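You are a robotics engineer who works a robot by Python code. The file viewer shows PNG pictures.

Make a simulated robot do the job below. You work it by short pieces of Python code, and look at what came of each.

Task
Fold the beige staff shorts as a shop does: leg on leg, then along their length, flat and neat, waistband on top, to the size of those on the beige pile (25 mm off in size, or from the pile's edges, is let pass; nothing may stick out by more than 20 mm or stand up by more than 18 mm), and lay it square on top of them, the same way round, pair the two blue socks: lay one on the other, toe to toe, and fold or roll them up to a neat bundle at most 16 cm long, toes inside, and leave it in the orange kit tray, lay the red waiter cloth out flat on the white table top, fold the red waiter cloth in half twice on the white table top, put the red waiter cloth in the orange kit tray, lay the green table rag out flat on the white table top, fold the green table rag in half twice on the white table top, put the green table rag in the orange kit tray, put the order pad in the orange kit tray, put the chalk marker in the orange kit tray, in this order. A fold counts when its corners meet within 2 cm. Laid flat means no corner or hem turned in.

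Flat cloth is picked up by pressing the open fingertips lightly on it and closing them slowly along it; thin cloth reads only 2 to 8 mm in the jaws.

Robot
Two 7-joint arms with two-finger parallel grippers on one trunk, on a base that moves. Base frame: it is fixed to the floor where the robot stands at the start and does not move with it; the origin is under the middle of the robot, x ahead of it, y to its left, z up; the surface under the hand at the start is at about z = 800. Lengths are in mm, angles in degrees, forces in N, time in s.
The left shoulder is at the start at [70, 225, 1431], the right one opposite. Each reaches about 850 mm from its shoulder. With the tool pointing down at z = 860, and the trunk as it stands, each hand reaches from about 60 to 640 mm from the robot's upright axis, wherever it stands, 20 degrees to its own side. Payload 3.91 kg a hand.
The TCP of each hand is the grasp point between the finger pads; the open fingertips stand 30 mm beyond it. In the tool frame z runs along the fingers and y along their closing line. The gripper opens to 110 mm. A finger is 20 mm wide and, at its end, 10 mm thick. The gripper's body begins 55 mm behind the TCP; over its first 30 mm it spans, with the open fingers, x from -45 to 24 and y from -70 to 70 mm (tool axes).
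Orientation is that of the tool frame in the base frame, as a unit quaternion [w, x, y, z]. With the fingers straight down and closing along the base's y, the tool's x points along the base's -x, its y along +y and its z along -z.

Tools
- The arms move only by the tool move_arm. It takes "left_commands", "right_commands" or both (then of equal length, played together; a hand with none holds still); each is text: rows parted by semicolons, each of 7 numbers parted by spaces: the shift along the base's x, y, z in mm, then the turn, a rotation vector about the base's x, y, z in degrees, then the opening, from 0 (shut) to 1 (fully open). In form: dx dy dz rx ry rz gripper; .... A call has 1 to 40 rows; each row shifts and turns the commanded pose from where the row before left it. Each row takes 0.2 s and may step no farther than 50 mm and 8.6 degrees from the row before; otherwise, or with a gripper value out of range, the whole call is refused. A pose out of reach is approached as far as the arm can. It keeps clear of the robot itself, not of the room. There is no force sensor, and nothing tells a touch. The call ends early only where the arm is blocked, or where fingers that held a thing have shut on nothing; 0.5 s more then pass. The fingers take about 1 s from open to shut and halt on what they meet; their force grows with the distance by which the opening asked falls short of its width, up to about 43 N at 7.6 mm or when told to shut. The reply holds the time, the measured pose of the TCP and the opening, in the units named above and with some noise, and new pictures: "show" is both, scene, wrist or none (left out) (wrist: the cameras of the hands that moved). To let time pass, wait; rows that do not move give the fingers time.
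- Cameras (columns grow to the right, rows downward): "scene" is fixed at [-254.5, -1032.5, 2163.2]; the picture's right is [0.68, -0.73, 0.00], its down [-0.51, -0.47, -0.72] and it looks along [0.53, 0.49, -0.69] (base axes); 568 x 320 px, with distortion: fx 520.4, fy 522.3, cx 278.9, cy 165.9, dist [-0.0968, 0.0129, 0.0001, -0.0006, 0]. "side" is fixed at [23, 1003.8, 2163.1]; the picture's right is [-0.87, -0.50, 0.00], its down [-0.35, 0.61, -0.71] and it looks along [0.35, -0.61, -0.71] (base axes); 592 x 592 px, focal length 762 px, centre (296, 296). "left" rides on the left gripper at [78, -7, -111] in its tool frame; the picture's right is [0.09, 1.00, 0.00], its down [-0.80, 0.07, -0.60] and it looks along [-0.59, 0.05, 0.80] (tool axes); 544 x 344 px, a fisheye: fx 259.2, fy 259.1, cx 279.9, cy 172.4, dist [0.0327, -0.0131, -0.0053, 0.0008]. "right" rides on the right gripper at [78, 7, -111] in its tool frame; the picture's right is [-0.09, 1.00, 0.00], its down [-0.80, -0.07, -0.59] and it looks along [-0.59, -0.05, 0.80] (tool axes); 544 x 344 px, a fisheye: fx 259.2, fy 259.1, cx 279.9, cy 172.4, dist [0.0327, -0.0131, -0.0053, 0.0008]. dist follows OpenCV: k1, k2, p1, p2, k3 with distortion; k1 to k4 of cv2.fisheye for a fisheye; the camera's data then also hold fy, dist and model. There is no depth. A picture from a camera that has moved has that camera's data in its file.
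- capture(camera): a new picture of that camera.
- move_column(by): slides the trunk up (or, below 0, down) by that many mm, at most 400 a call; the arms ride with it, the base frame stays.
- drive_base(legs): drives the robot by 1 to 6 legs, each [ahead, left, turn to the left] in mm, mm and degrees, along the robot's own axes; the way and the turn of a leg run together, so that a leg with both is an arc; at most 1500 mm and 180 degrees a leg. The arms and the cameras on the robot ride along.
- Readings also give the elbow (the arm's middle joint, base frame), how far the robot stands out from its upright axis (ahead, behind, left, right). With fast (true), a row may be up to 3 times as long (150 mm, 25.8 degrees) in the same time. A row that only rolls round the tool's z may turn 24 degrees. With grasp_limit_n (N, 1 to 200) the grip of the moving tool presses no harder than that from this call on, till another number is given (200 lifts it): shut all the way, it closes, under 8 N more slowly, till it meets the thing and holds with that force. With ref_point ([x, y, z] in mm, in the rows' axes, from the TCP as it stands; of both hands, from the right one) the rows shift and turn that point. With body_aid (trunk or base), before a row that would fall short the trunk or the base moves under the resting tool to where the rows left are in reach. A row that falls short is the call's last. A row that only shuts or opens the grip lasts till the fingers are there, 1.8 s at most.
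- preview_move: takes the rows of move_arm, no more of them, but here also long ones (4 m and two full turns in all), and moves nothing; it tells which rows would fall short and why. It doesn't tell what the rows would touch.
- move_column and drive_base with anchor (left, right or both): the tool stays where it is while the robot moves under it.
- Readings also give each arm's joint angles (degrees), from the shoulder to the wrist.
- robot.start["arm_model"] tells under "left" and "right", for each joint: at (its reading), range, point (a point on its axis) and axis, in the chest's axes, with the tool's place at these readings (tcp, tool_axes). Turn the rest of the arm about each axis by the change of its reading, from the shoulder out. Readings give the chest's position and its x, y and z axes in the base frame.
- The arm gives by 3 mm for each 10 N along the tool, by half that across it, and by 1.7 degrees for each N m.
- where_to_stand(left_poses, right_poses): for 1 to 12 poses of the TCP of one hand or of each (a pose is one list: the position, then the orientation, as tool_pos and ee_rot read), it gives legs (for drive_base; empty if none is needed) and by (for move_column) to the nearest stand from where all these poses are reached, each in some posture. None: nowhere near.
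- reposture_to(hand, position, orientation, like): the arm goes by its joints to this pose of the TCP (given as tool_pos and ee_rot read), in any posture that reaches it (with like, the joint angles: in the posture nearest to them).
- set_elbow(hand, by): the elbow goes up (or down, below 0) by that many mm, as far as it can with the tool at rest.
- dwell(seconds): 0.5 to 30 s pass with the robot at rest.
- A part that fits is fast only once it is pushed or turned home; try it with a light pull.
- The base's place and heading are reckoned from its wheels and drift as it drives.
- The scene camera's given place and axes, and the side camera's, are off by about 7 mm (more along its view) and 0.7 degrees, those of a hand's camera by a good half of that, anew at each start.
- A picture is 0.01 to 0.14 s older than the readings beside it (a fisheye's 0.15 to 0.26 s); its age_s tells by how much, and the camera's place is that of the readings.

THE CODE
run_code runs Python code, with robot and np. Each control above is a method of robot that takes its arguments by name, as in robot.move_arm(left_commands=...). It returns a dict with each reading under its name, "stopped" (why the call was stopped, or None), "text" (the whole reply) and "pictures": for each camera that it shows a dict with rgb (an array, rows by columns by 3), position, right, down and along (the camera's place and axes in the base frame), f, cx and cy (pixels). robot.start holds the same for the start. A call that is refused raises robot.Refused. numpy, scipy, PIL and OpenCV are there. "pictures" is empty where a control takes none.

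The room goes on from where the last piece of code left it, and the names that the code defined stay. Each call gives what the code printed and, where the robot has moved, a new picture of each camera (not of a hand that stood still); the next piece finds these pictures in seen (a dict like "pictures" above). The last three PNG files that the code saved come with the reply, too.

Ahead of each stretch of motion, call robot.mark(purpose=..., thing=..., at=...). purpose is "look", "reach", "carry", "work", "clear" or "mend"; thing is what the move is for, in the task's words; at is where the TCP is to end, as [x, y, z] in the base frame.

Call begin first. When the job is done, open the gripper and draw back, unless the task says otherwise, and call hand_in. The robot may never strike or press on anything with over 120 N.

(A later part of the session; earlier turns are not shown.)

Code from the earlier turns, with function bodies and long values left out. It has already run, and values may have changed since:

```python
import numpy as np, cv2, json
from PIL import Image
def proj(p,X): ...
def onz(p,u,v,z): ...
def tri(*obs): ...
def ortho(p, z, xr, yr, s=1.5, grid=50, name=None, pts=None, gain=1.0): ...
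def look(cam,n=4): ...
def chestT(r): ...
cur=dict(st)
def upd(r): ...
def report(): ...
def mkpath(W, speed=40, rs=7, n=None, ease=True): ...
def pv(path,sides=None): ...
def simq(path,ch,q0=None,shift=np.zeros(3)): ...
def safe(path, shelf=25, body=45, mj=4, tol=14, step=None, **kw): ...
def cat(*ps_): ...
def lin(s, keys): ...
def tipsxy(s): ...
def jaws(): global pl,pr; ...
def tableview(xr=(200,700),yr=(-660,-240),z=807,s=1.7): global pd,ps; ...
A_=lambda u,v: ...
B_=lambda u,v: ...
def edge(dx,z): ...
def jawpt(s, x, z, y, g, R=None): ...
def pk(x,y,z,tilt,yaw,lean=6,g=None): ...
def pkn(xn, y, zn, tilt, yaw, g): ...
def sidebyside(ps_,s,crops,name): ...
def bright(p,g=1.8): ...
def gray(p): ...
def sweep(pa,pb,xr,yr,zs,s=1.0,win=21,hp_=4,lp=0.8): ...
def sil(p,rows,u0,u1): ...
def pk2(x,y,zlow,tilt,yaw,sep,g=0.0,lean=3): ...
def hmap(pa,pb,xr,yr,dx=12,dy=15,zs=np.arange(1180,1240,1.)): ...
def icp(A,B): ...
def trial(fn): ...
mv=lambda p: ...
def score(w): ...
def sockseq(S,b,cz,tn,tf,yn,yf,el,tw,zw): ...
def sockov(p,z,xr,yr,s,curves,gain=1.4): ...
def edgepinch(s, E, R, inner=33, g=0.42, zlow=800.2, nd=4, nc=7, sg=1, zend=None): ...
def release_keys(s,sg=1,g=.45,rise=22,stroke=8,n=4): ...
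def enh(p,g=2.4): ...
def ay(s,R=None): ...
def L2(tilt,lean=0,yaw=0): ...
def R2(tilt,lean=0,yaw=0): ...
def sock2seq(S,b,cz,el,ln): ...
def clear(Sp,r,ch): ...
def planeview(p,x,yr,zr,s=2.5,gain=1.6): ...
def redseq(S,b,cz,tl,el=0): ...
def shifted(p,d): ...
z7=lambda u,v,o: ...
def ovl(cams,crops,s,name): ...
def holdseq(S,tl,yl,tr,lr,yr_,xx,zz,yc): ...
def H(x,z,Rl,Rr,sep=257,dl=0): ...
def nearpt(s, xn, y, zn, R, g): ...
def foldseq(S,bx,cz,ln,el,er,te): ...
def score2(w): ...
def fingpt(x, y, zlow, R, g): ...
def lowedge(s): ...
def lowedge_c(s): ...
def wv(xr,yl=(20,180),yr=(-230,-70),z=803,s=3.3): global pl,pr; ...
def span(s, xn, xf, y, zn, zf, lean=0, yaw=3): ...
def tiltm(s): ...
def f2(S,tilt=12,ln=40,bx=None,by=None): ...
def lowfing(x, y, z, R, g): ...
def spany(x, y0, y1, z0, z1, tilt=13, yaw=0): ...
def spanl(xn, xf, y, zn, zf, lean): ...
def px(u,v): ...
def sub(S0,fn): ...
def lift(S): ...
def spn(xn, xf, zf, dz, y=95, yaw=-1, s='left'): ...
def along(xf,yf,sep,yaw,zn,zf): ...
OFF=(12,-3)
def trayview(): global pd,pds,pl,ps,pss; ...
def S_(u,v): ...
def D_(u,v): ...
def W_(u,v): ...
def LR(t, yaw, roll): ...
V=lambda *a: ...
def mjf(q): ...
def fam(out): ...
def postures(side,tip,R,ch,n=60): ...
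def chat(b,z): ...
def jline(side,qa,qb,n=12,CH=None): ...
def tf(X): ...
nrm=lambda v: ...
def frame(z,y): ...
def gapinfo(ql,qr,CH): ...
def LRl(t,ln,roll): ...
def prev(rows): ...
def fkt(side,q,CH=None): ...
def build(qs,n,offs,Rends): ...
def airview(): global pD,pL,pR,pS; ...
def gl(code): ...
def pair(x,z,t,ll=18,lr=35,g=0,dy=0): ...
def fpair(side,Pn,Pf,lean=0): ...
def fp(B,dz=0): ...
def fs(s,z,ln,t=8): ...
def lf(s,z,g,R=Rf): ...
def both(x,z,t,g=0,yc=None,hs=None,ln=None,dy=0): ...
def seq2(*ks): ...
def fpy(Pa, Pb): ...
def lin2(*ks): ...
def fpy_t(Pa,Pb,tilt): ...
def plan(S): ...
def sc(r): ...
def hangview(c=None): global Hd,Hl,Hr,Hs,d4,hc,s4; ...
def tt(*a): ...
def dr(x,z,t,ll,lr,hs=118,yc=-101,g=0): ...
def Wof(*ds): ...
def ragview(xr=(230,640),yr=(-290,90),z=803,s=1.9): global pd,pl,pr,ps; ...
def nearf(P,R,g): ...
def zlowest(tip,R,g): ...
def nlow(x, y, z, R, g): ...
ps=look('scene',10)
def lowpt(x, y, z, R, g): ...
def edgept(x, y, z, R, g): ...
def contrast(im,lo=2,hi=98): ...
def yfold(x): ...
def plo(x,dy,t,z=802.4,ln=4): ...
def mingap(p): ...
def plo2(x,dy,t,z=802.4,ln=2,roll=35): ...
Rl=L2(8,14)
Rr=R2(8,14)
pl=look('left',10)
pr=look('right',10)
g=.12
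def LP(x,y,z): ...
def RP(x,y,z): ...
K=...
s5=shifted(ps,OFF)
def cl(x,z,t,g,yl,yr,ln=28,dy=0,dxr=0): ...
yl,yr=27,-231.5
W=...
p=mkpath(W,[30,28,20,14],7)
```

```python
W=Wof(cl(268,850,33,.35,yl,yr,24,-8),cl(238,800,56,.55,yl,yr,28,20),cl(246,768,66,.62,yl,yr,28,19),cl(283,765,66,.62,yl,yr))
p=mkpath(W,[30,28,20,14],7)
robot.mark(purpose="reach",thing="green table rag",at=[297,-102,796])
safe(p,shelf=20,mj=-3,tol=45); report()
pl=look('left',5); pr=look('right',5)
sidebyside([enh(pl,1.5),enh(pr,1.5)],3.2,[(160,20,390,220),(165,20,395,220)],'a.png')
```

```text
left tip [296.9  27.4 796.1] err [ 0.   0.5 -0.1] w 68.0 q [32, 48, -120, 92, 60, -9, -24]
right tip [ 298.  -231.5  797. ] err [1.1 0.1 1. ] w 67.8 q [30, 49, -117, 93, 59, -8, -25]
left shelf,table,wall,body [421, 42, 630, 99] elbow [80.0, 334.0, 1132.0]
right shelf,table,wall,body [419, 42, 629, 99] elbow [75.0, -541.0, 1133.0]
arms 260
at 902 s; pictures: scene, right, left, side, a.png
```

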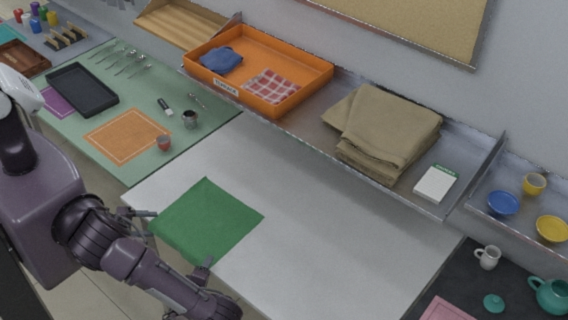

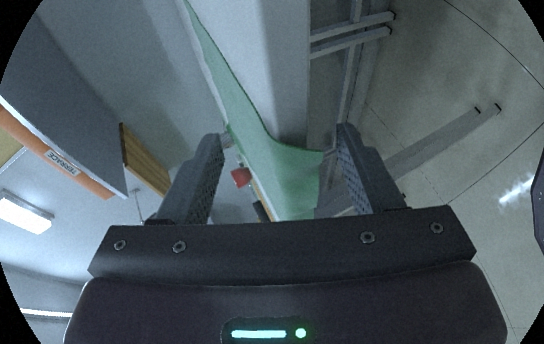

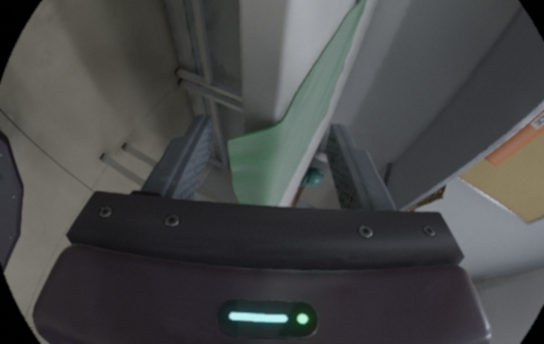

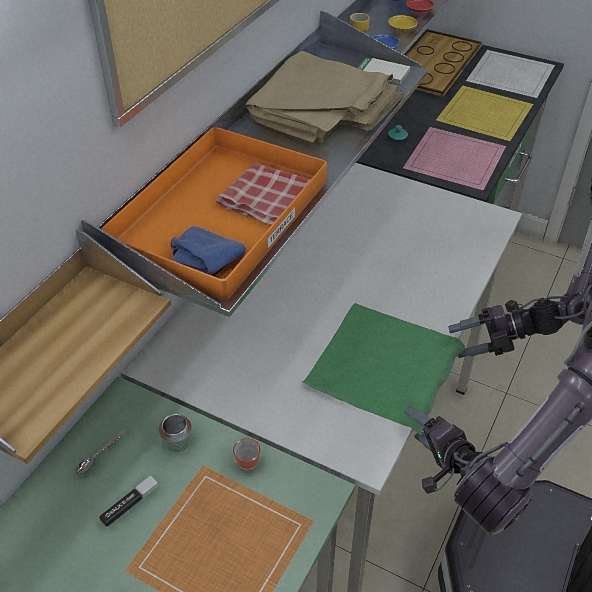

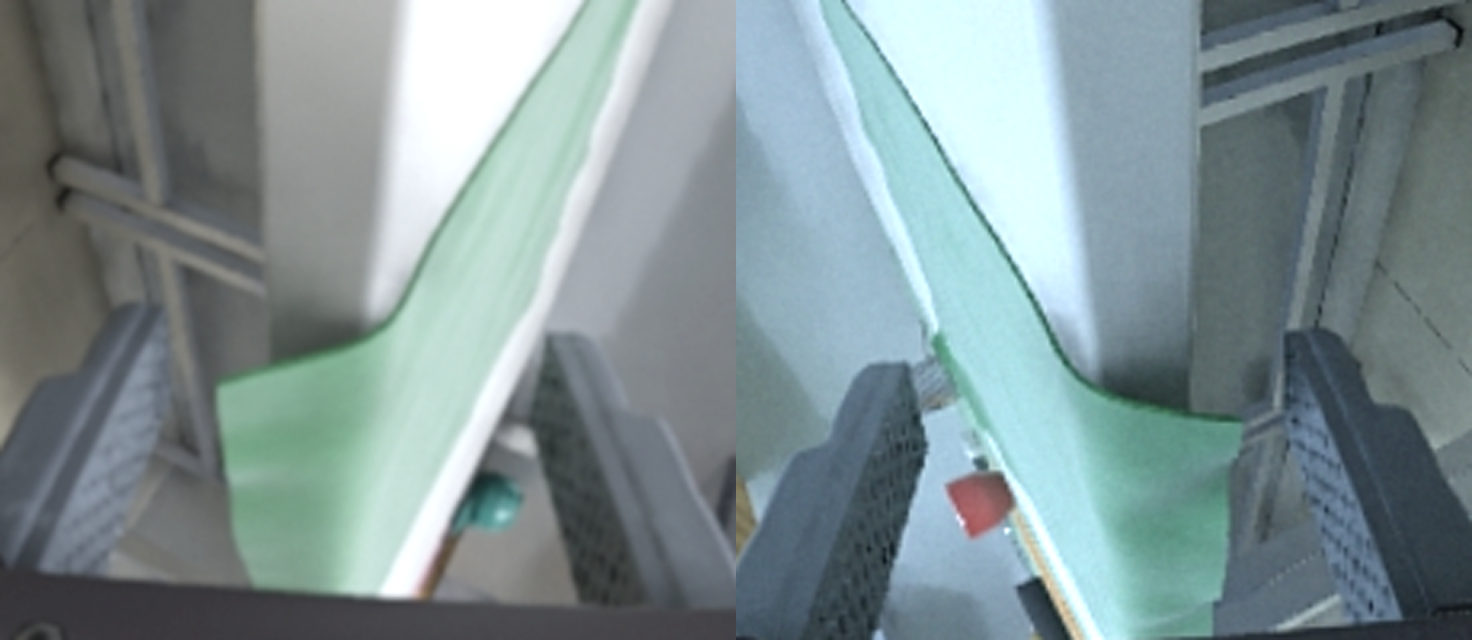

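```python
for P in [(268.8,34.9,770),(271.2,38.6,780),(273.6,42.3,790)]: print(P,proj(pl,V(*P)).round(1),(228.1,140.3))
for P in [(268.1,-237.7,770),(270.4,-241.7,780),(272.7,-245.7,790)]: print(P,proj(pr,V(*P)).round(1),(165+(1242-736)/3.2,20+422/3.2))
```

```text
(268.8, 34.9, 770) [204.4 140.4] (228.1, 140.3)
(271.2, 38.6, 780) [221.7 140.8] (228.1, 140.3)
(273.6, 42.3, 790) [240.4 141.4] (228.1, 140.3)
(268.1, -237.7, 770) [346.6 154.7] (323.125, 151.875)
(270.4, -241.7, 780) [329.5 155.6] (323.125, 151.875)
(272.7, -245.7, 790) [311.  156.5] (323.125, 151.875)
at 902 s; pictures: none, as the robot has not moved
```

```python
def lin2w(*items):
    return {**lin('left',[(*d['left'],n) for d,n in items]),**lin('right',[(*d['right'],n) for d,n in items])}
p=lin2w((cl(283,781,66,.42,yl,yr),2),(cl(283,794,66,.2,yl,yr),2),(cl(283,802,66,0,yl,yr),3),(cl(283,802,66,0,yl,yr),2))
robot.mark(purpose="reach",thing="green table rag",at=[283,-102,802])
safe(p,shelf=20,mj=-3,tol=45)
pl=look('left',5); pr=look('right',5)
sidebyside([enh(pl,1.5),enh(pr,1.5)],5,[(200,60,345,200),(205,60,350,200)],'a.png')
ps=look('scene',6); pd=look('side',6)
Image.fromarray(np.hstack([ortho(shifted(q,OFF),803,(220,620),(-290,100),1.9,50,gain=1.25) for q in (ps,pd)])).save('b.png')
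```

```text
left tip [282.6  27.6 802.1] err [-0.4  0.6  0.1] w 1.9 q [31, 49, -120, 95, 62, -9, -26]
right tip [ 284.6 -231.8  802.7] err [ 1.6 -0.2  0.8] w 2.1 q [29, 50, -117, 95, 60, -8, -28]
at 904 s; pictures: scene, right, left, side, a.png, b.png
```

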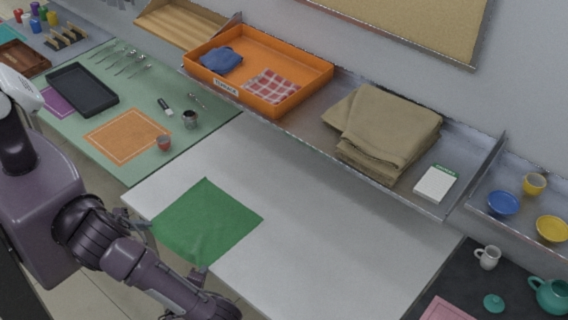

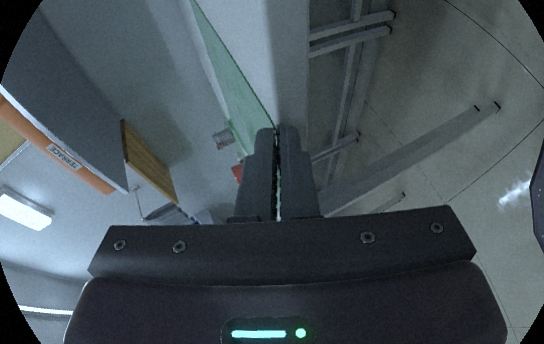

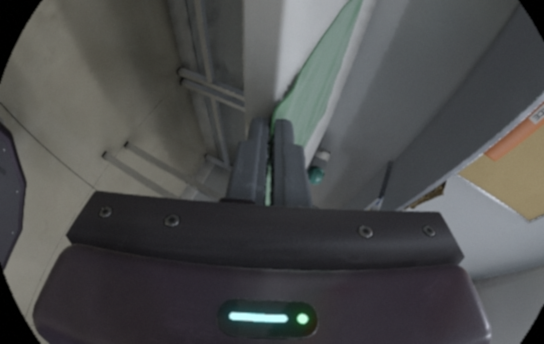

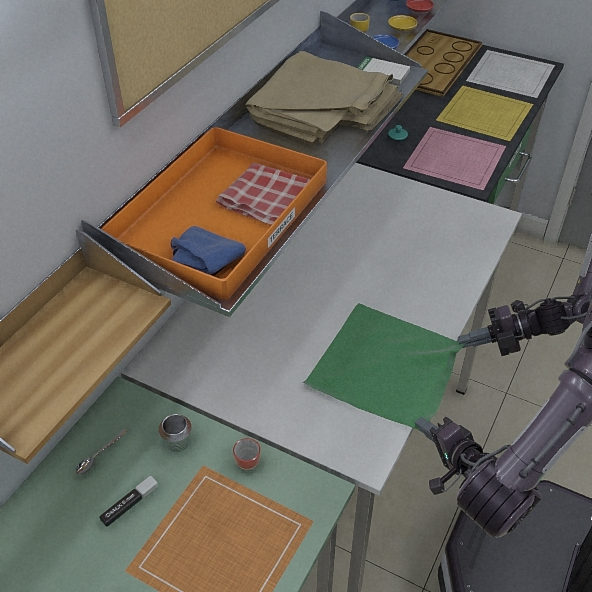

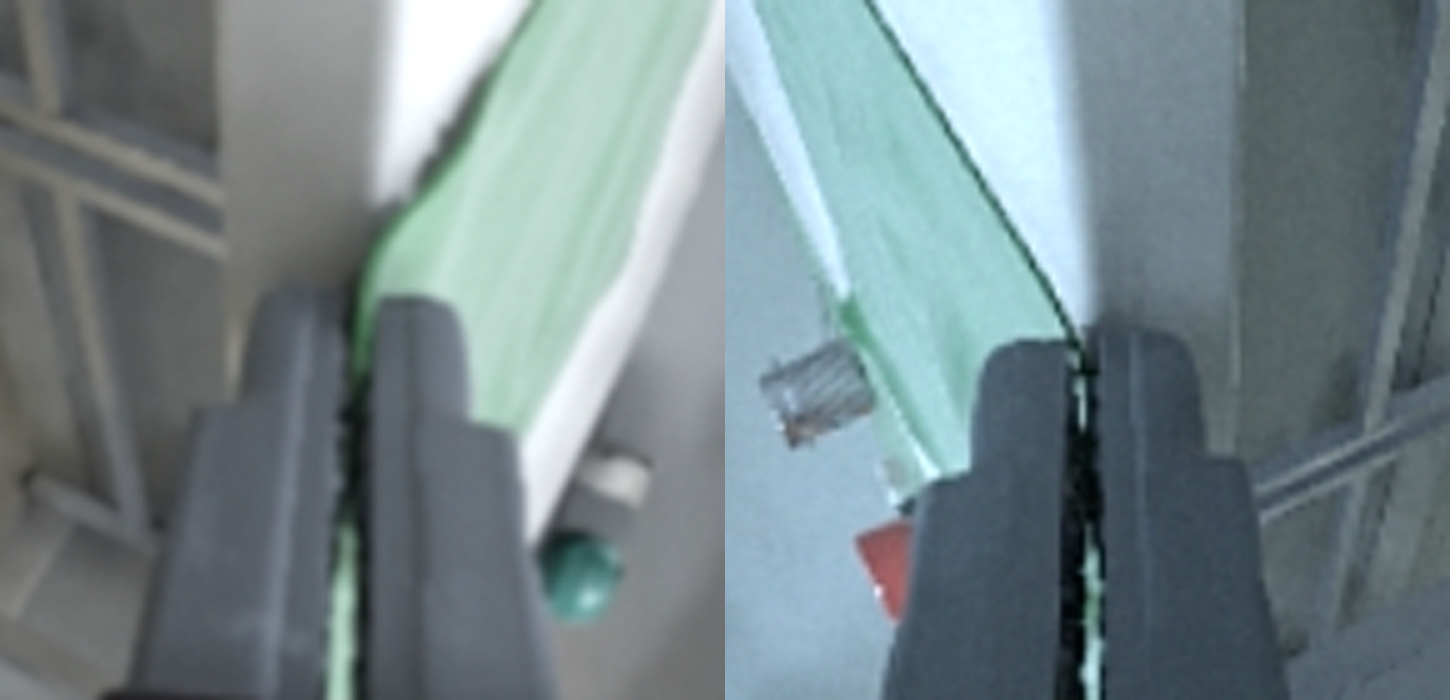

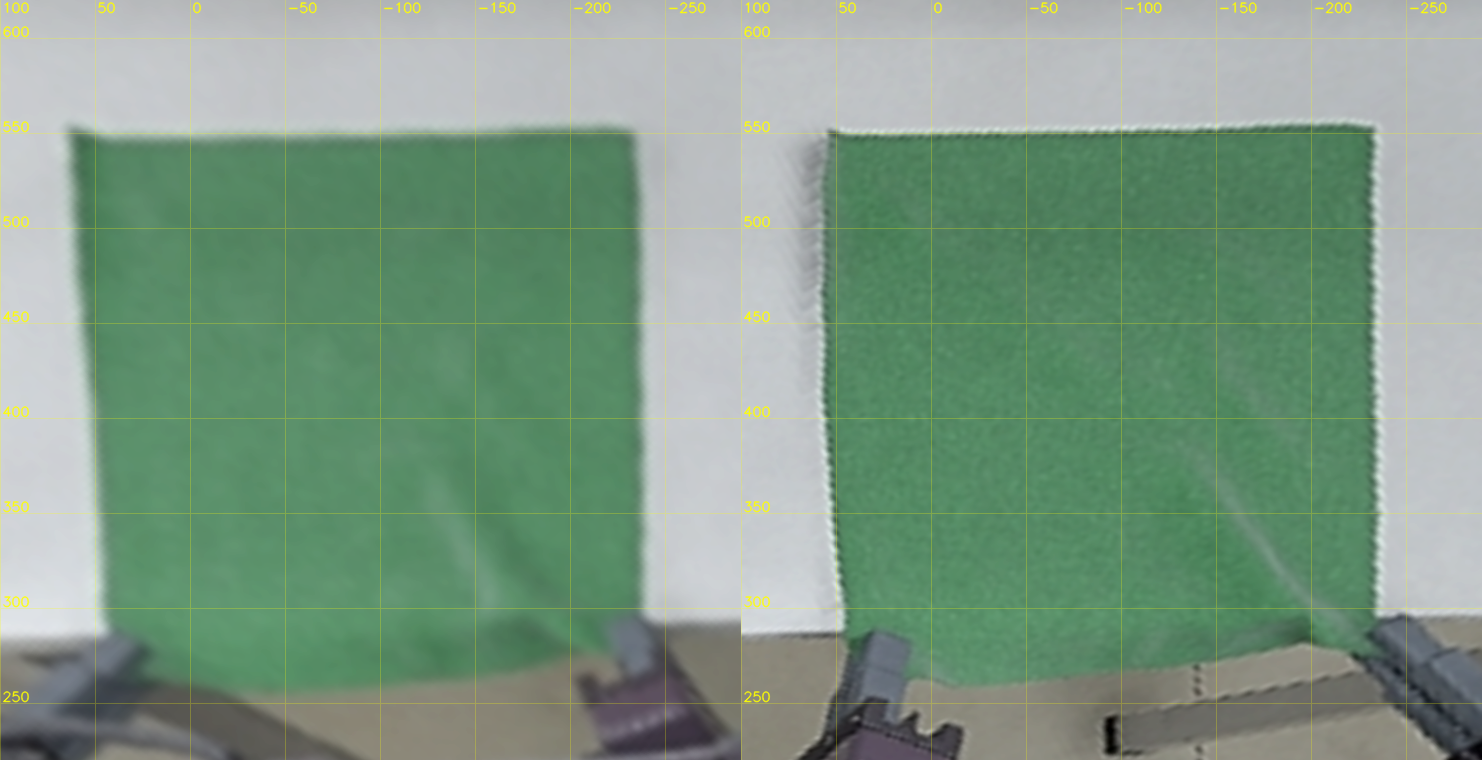

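```python
def fo(x,z,t,yc,hs,ln,dxr=0,g=0):
    return {'left':(V(x,yc+hs,z),L2(t,ln),g),'right':(V(x+dxr,yc-hs,z),R2(t,ln),g)}
W=Wof(fo(290,832,60,-102,130,28),fo(330,882,46,-100,131,28),fo(400,908,30,-96,131.5,27,2),fo(470,888,17,-93,131.5,26,4),fo(512,842,12,-91,131.5,25,5))
p=mkpath(W,20,5); print(len(p['left'][0]),simq(p,chestT(cur)),pv(p))
robot.mark(purpose="work",thing="green table rag",at=[514,-91,842])
safe(p,shelf=20,mj=-3,tol=45); report()
ragview(xr=(330,620),yr=(-290,100))
sidebyside([enh(pl,1.5),enh(pr,1.5)],3.4,[(130,40,350,190),(200,40,420,190)],'a.png')
```

```text
17 {'left': ([110, 59, 331, 99], 24, 0, [73, 33, -104, 63, -40, 13, 31]), 'right': ([104, 59, 326, 99], 24, 0, [71, 31, -101, 61, -42, 11, 30])} every row is in reach
left tip [512.   41.1 841.6] err [-0.1  0.7 -0.5] w 1.9 q [74, 35, -105, 67, -38, 12, 32]
right tip [ 518.5 -222.9  842.4] err [ 1.6 -0.3  0.5] w 2.1 q [72, 32, -102, 64, -41, 10, 31]
left shelf,table,wall,body [115, 99, 335, 99] elbow [222.0, 279.0, 1241.0]
right shelf,table,wall,body [106, 99, 328, 99] elbow [229.0, -468.0, 1234.0]
arms 261
at 908 s; pictures: scene, right, left, side, b.png, d.png, a.png
```

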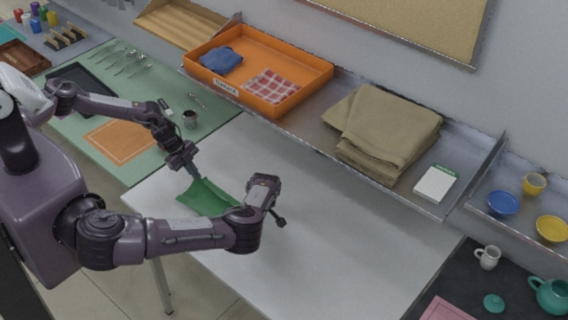

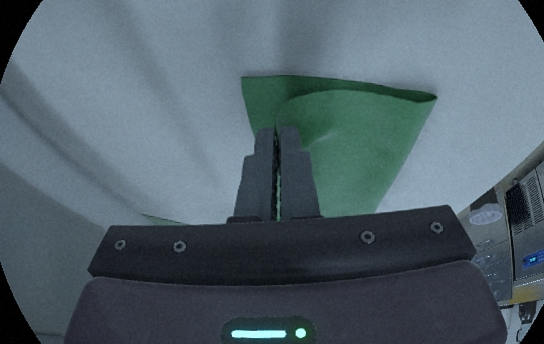

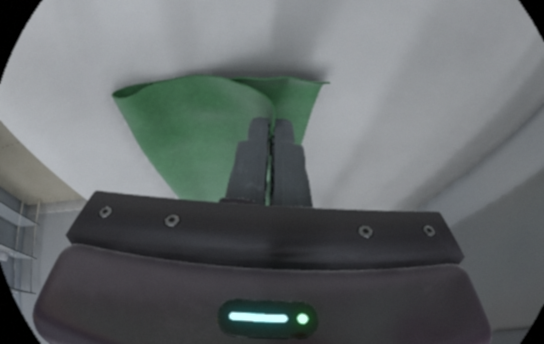

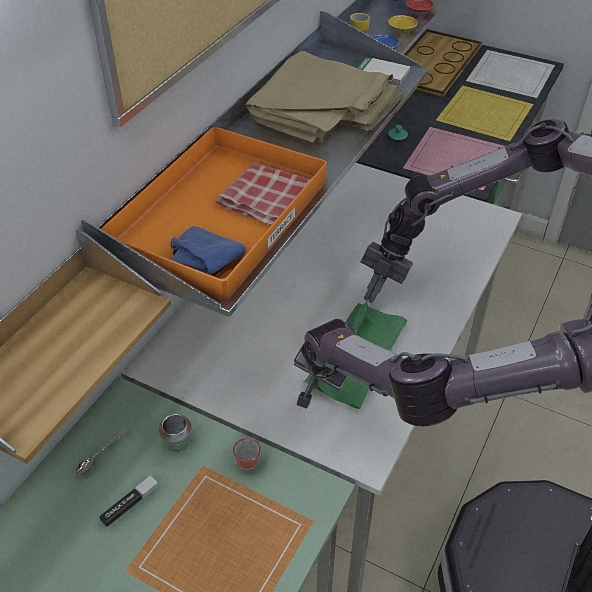

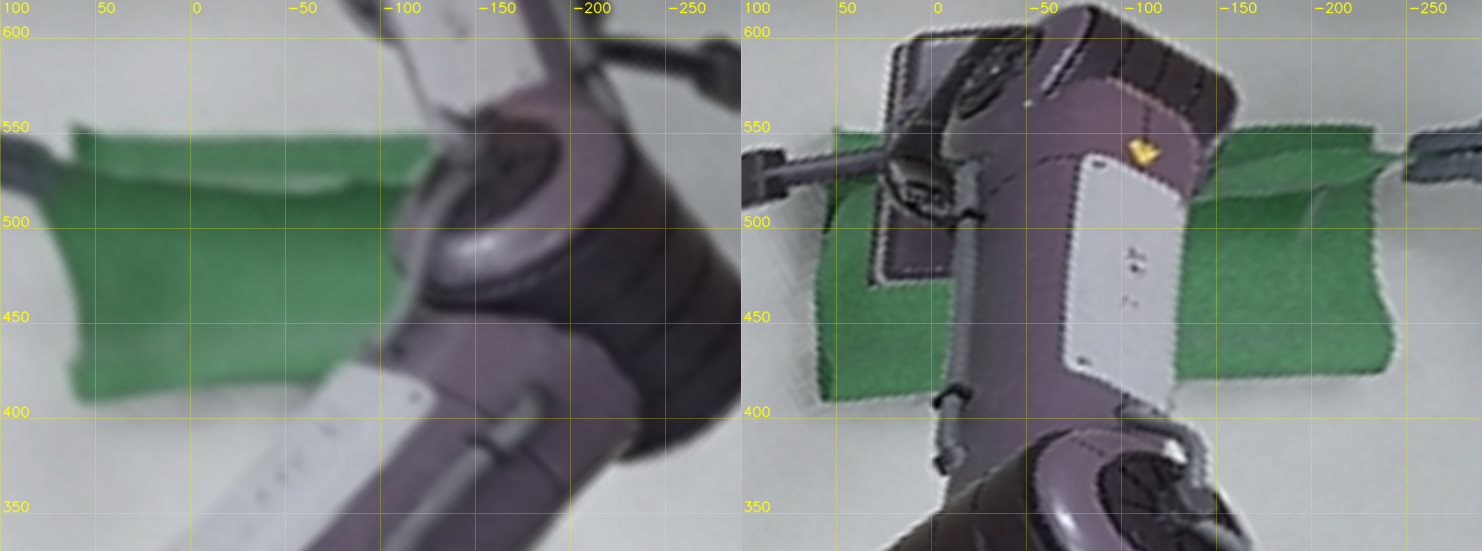

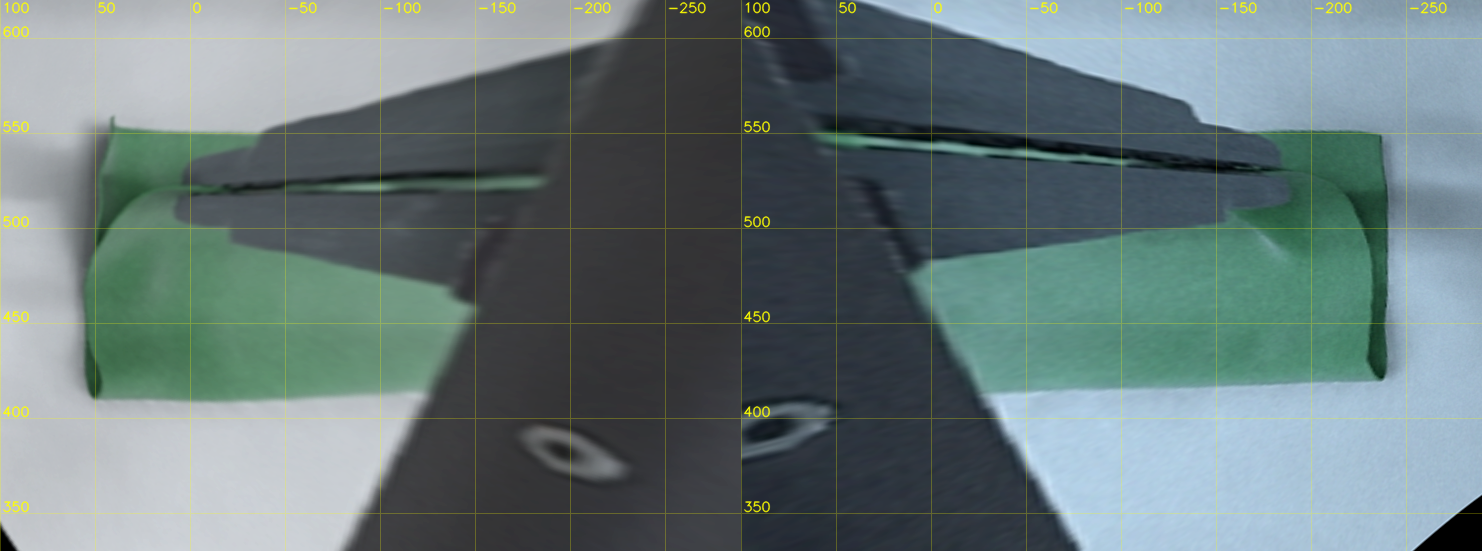

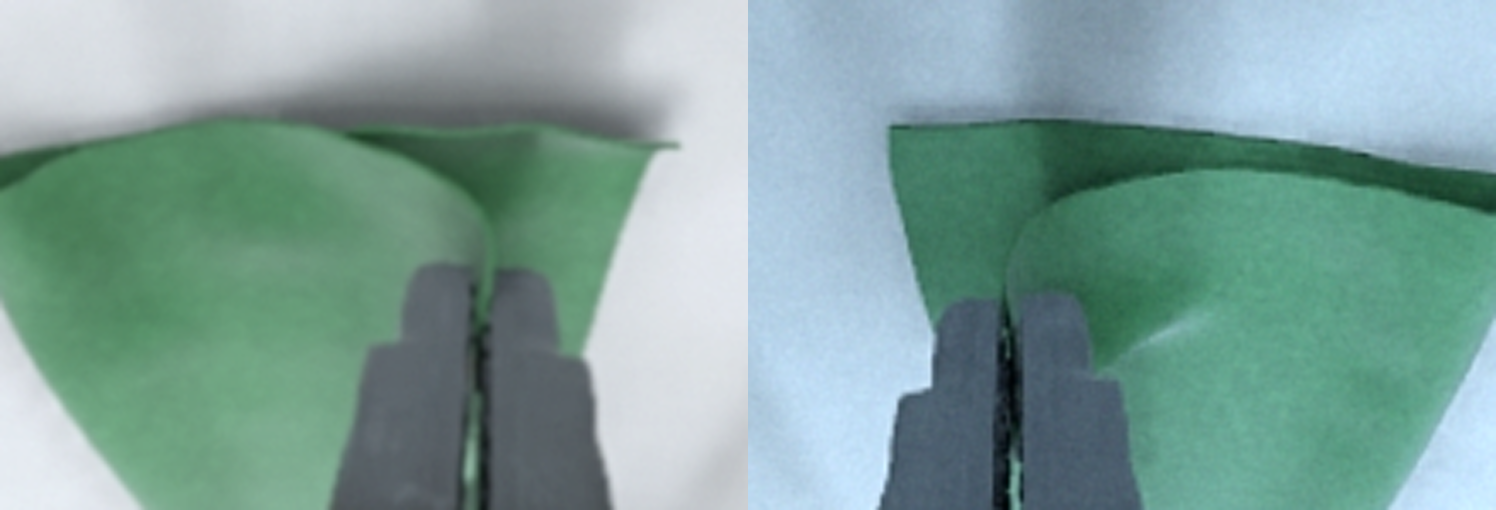

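```python
def fo2(xl,zl,xr,zr,t,ln,yc=-91,L=263):
    hs=np.sqrt(L*L-(xl-xr)**2-(zl-zr)**2)/2
    return {'left':(V(xl,yc+hs,zl),L2(t,ln),0),'right':(V(xr,yc-hs,zr),R2(t,ln),0)}
W=Wof(fo2(478,876,470,886,16,26),fo2(440,882,425,895,22,26),fo2(432,866,420,872,22,26),fo2(462,842,458,842,16,25),fo2(512,818,514,817,12,24))
p=mkpath(W,18,5); print(len(p['left'][0]),simq(p,chestT(cur)),pv(p))
robot.mark(purpose="work",thing="green table rag",at=[513,-91,818])
safe(p,shelf=20,mj=-3,tol=45); report()
ragview(xr=(330,620),yr=(-290,100))
sidebyside([enh(pl,1.5),enh(pr,1.5)],3,[(90,50,350,190),(210,50,470,190)],'a.png')
```

```text
16 {'left': ([115, 75, 331, 99], 40, 0, [72, 31, -106, 61, -37, 13, 31]), 'right': ([110, 74, 329, 99], 42, 0, [70, 29, -103, 60, -39, 10, 30])} every row is in reach
left tip [512.3  41.  817.6] err [ 0.2  0.5 -0.4] w 1.9 q [71, 32, -105, 63, -37, 11, 31]
right tip [ 515.8 -222.8  817.4] err [ 1.9 -0.3  0.4] w 2.1 q [69, 30, -102, 61, -40, 9, 30]
left shelf,table,wall,body [119, 77, 335, 99] elbow [224.0, 268.0, 1228.0]
right shelf,table,wall,body [113, 76, 331, 99] elbow [229.0, -458.0, 1220.0]
arms 257
at 912 s; pictures: scene, right, left, side, b.png, d.png, a.png
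```

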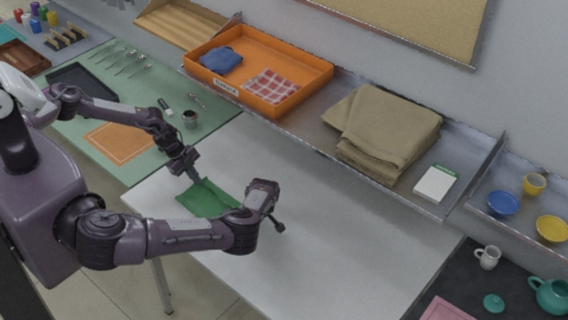

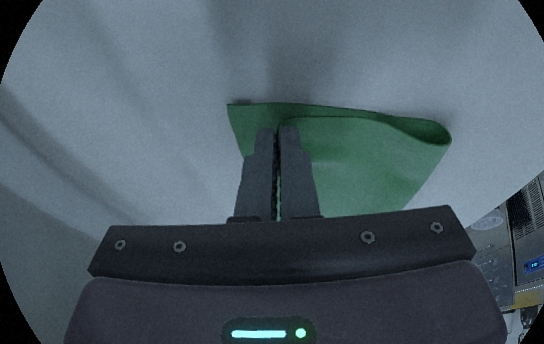

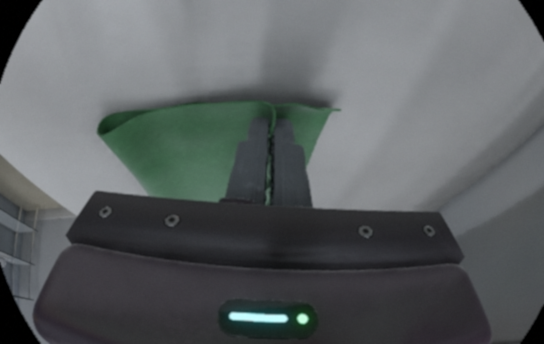

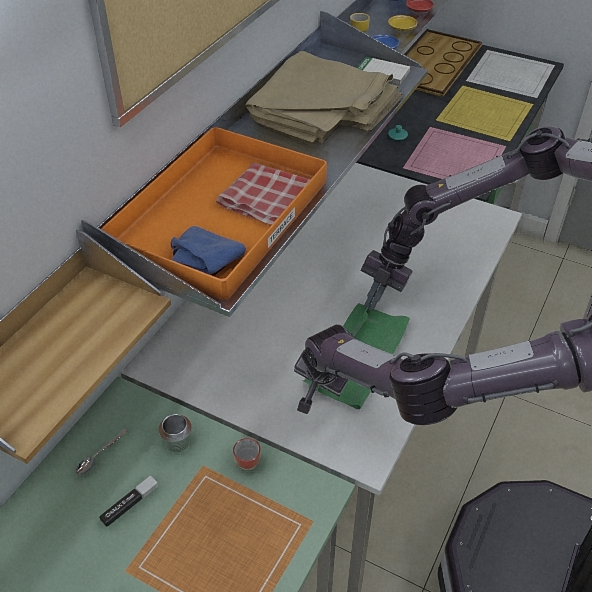

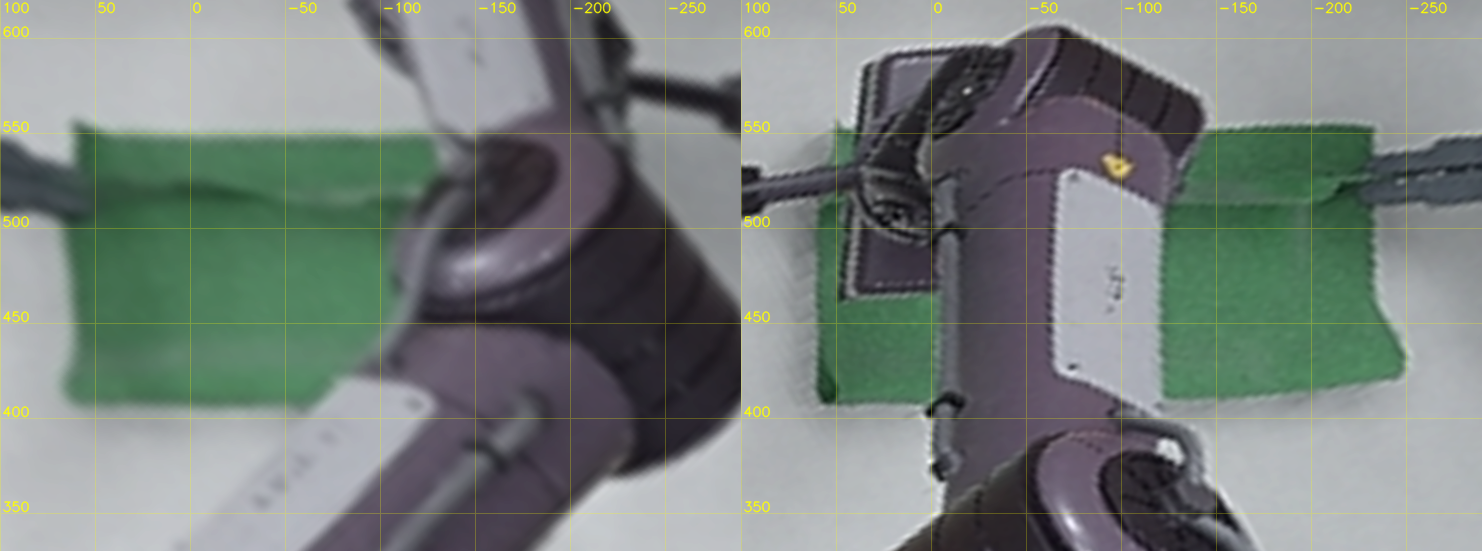

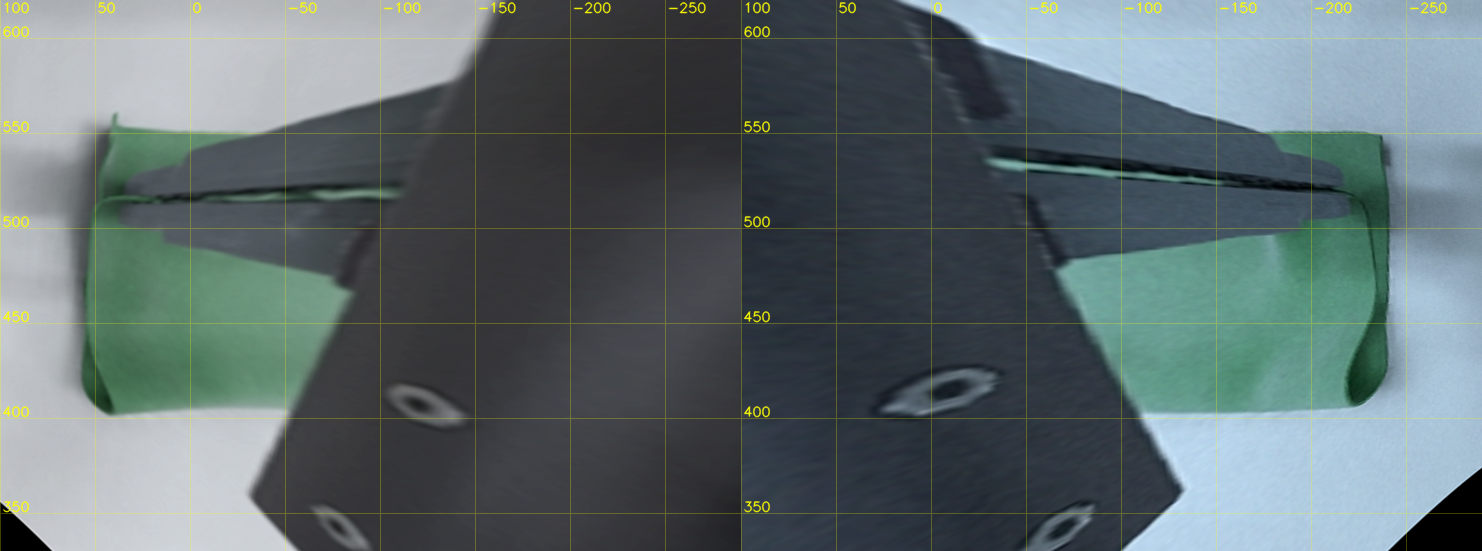

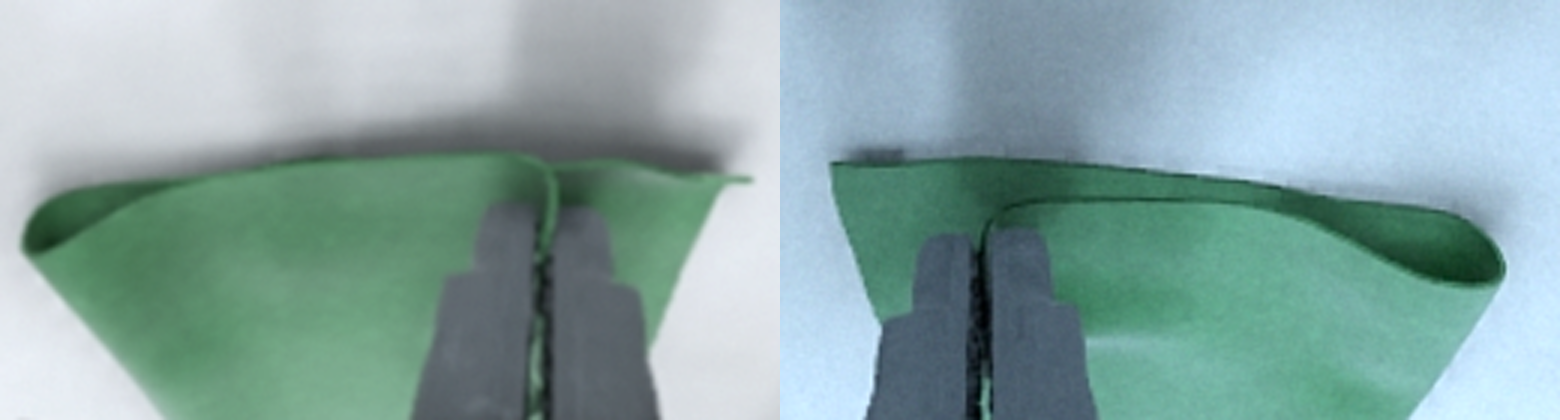

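```python
K={}
for s,x,y,F,dy in (('left',527,39.5,L2,3),('right',525,-226.5,R2,-3)):
    g=.26; ln=24
    K[s]=[(V(x-4,y,814),F(12,ln),0,2),(V(x,y,812),F(13,ln),0,2),(*nlow(x+1,y,805.5,F(14,ln-2),g),3),(*nlow(x+6,y,804.5,F(16,ln-6),g),2),(*nlow(x+38,y+dy,804.5,F(22,ln-10),g),5),(*nlow(x+44,y+dy,825,F(23,ln-10),g),2),(*nlow(x+5,y+dy,872,F(18,ln-8),g),3)]
p={**lin('left',K['left']),**lin('right',K['right'])}
print(simq(p,chestT(cur)),pv(p))
robot.mark(purpose="work",thing="green table rag",at=[526,-93,812])
safe(p,shelf=20,mj=5,tol=45); report()
ragview(xr=(330,620),yr=(-290,100))
sidebyside([enh(pl,1.5),enh(pr,1.5)],3,[(90,10,350,190),(210,10,470,190)],'a.png')
```

```text
{'left': ([85, 64, 284, 99], 38, 0, [79, 32, -105, 68, -43, 1, 35]), 'right': ([87, 64, 286, 99], 38, 0, [77, 31, -101, 68, -45, -1, 34])} every row is in reach
left tip [546.1  43.3 881.9] err [ 0.4  0.9 -0.3] w 28.1 q [80, 33, -106, 70, -42, 1, 36]
right tip [ 545.7 -230.1  882.7] err [ 2.  -0.3  0.6] w 28.1 q [78, 32, -102, 70, -45, -2, 35]
left shelf,table,wall,body [88, 99, 314, 99] elbow [234.0, 270.0, 1267.0]
right shelf,table,wall,body [89, 99, 315, 99] elbow [237.0, -467.0, 1258.0]
arms 236
at 916 s; pictures: scene, right, left, side, b.png, d.png, a.png
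```

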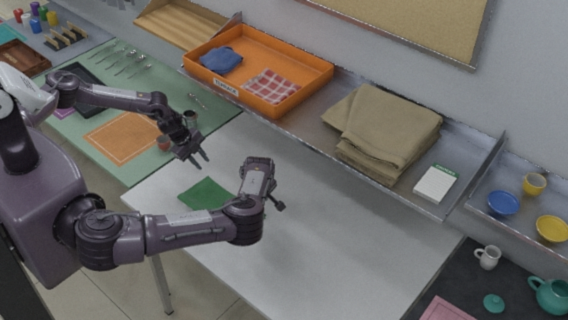

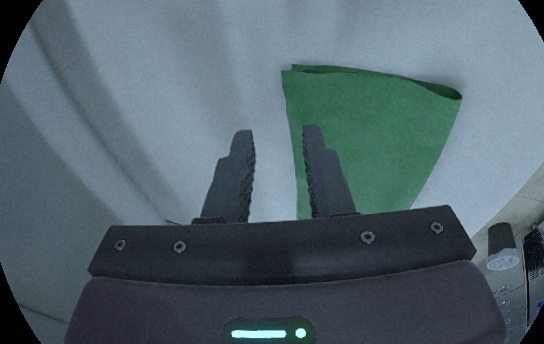

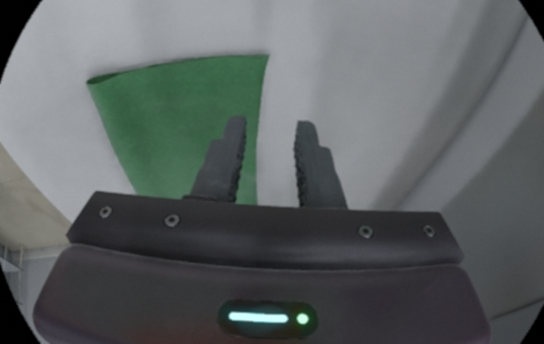

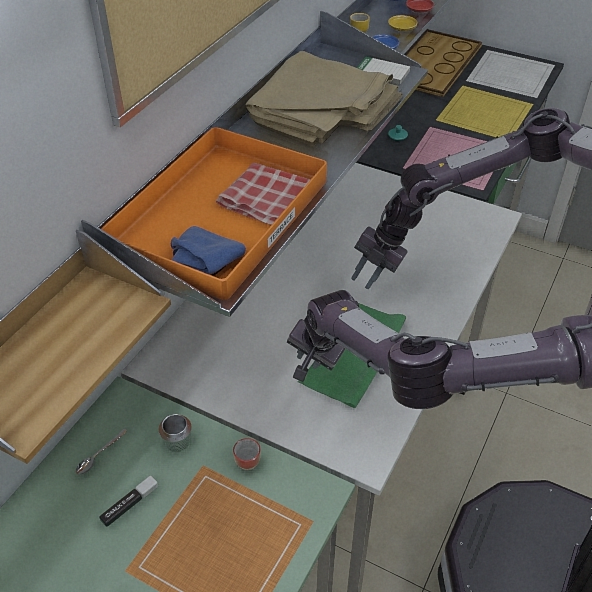

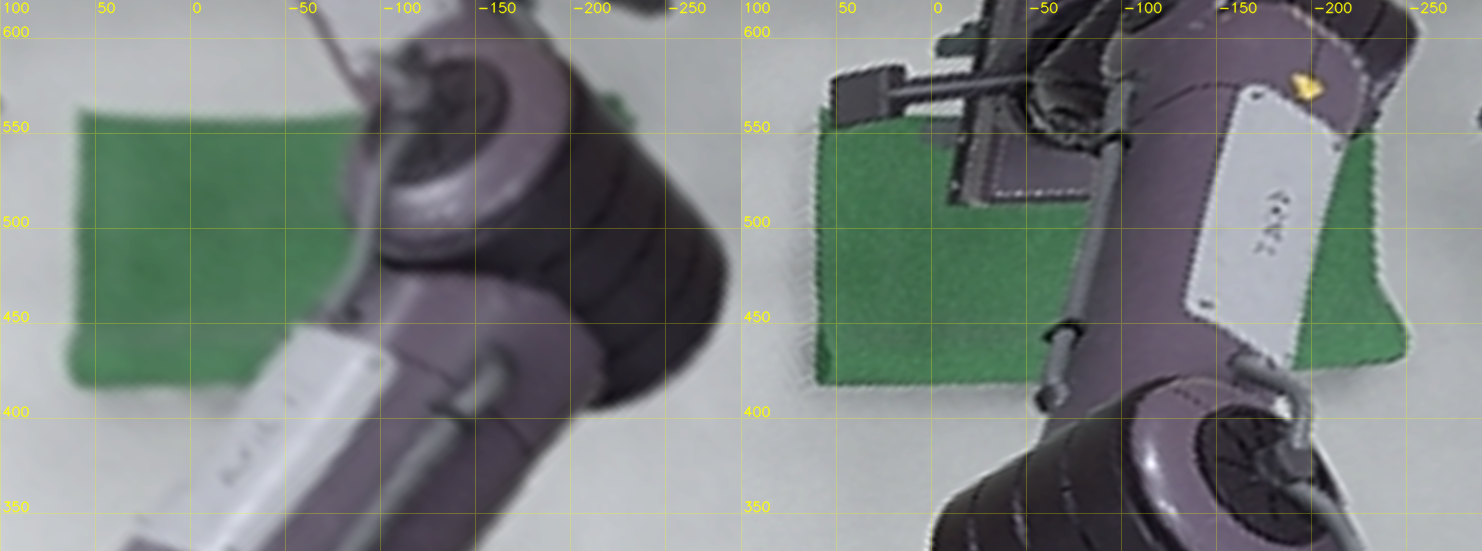

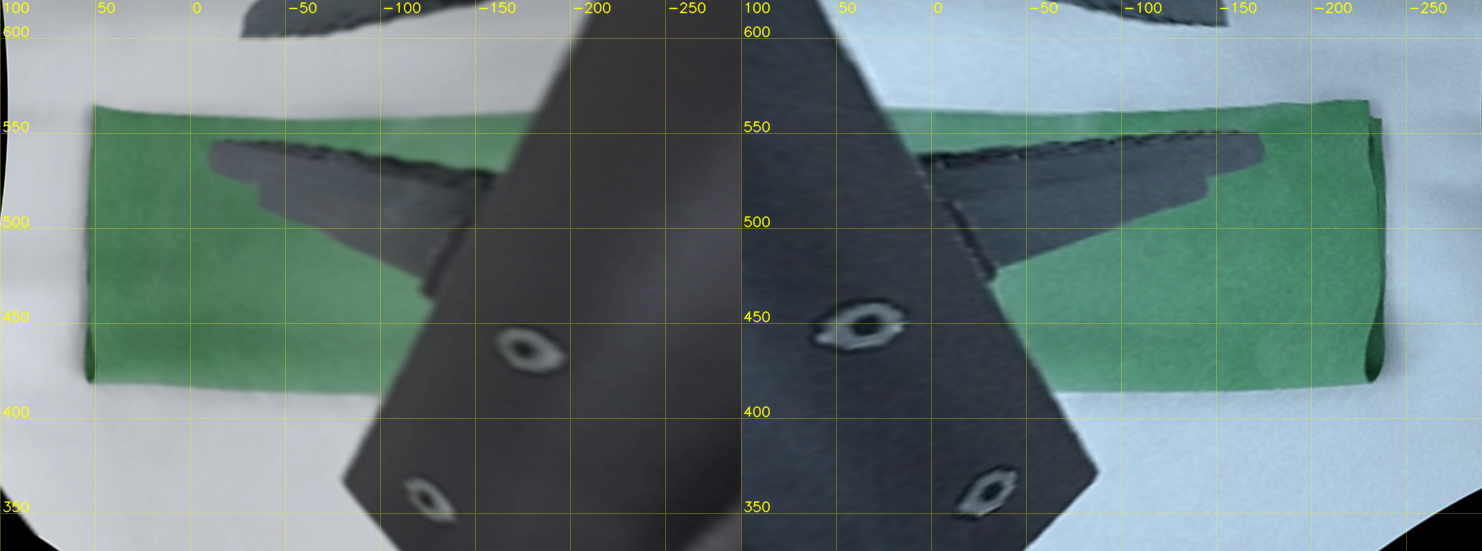

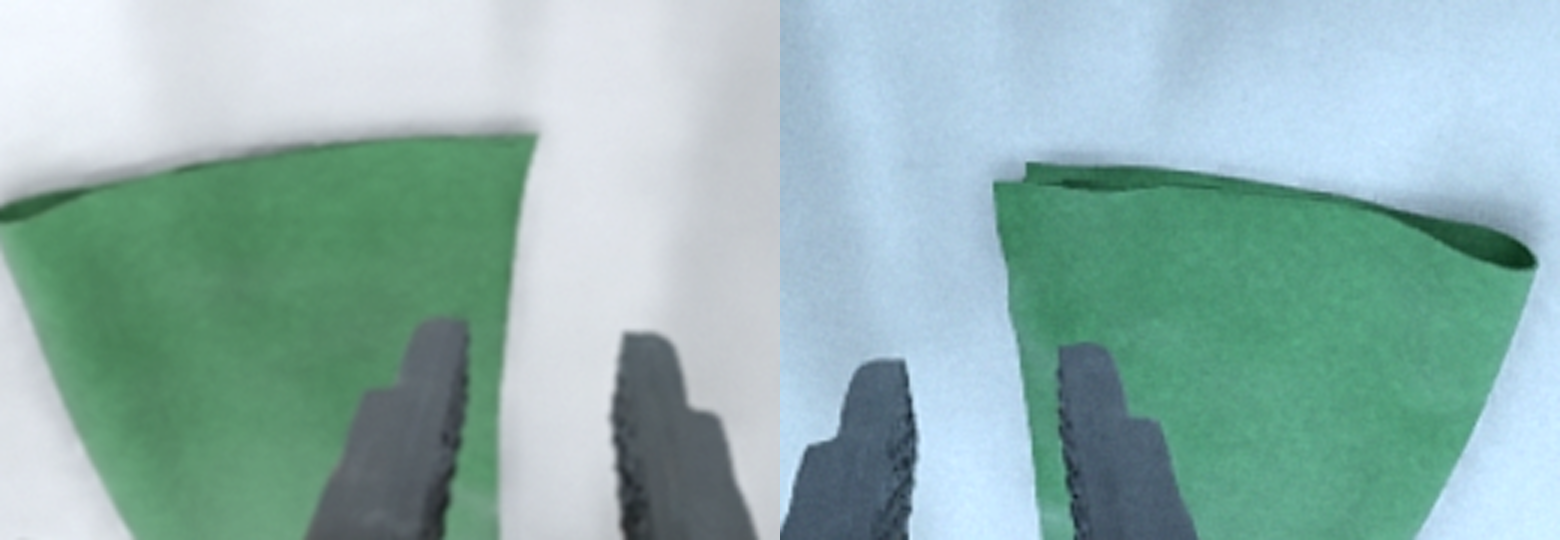

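```python
g=.12; zp=800.7
def rot_keys(PL0,PR0,PL1,PR1,n,tl,tr,ln=18):
    m0,m1=(PL0+PR0)/2,(PL1+PR1)/2; d0,d1=PL0-PR0,PL1-PR1; a0,a1=np.arctan2(d0[1],d0[0]),np.arctan2(d1[1],d1[0]); L=np.linalg.norm(d0)
    KL=[];KR=[]
    for u in np.arange(1,n+1)/n:
        f=u*u*(3-2*u)*.7+.3*u; a=a0+(a1-a0)*f; m=m0+(m1-m0)*f; d=np.array([np.cos(a),np.sin(a)])*(L+1.0*min(1,u*4))/2
        KL.append((*lowpt(*(m+d),zp+.3,L2(tl,ln),g),1)); KR.append((*lowpt(*(m-d),zp,R2(tr,ln),g),1))
    return KL,KR
PL0,PR0=np.array([487.,7]),np.array([487.,-188]); PL1,PR1=np.array([501.,-99]),np.array([306.,-99])
a,b=rot_keys(PL0,PR0,PL1,PR1,16,14,9)
KL=[(*lowpt(*PL0,815,L2(14,18),g),4),(*lowpt(*PL0,zp+.3,L2(14,18),g),2),(*lowpt(*PL0,zp+.3,L2(14,18),g),1)]+a+[a[-1],(a[-1][0]+V(-3,8,30),a[-1][1],g,2),(a[-1][0]+V(-50,45,62),L2(14,18),g,2)]
KR=[(*lowpt(*PR0,815,R2(9,18),g),4),(*lowpt(*PR0,zp,R2(9,18),g),2),(*lowpt(*PR0,zp,R2(9,18),g),1)]+b+[b[-1],(b[-1][0]+V(0,-8,30),b[-1][1],g,2),(b[-1][0]+V(0,-55,55),R2(12,18),g,2)]
p={**lin('left',KL),**lin('right',KR)}
print(simq(p,chestT(cur)),pv(p),mingap(p))
```

```text
{'left': ([98, 66, 317, 99], 31, 0, [76, 27, -104, 80, -45, -8, 47]), 'right': ([95, 70, 318, 99], 35, 0, [68, 40, -102, 109, -46, -25, 54])} every row is in reach [214, 192, 170, 148, 148, 148, 148, 148, 147, 146, 145, 135, 123, 110, 97, 83, 70, 58, 47, 38, 32, 27, 24, 24, 26, 28, 38, 64]
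at 916 s; pictures: scene, side
```

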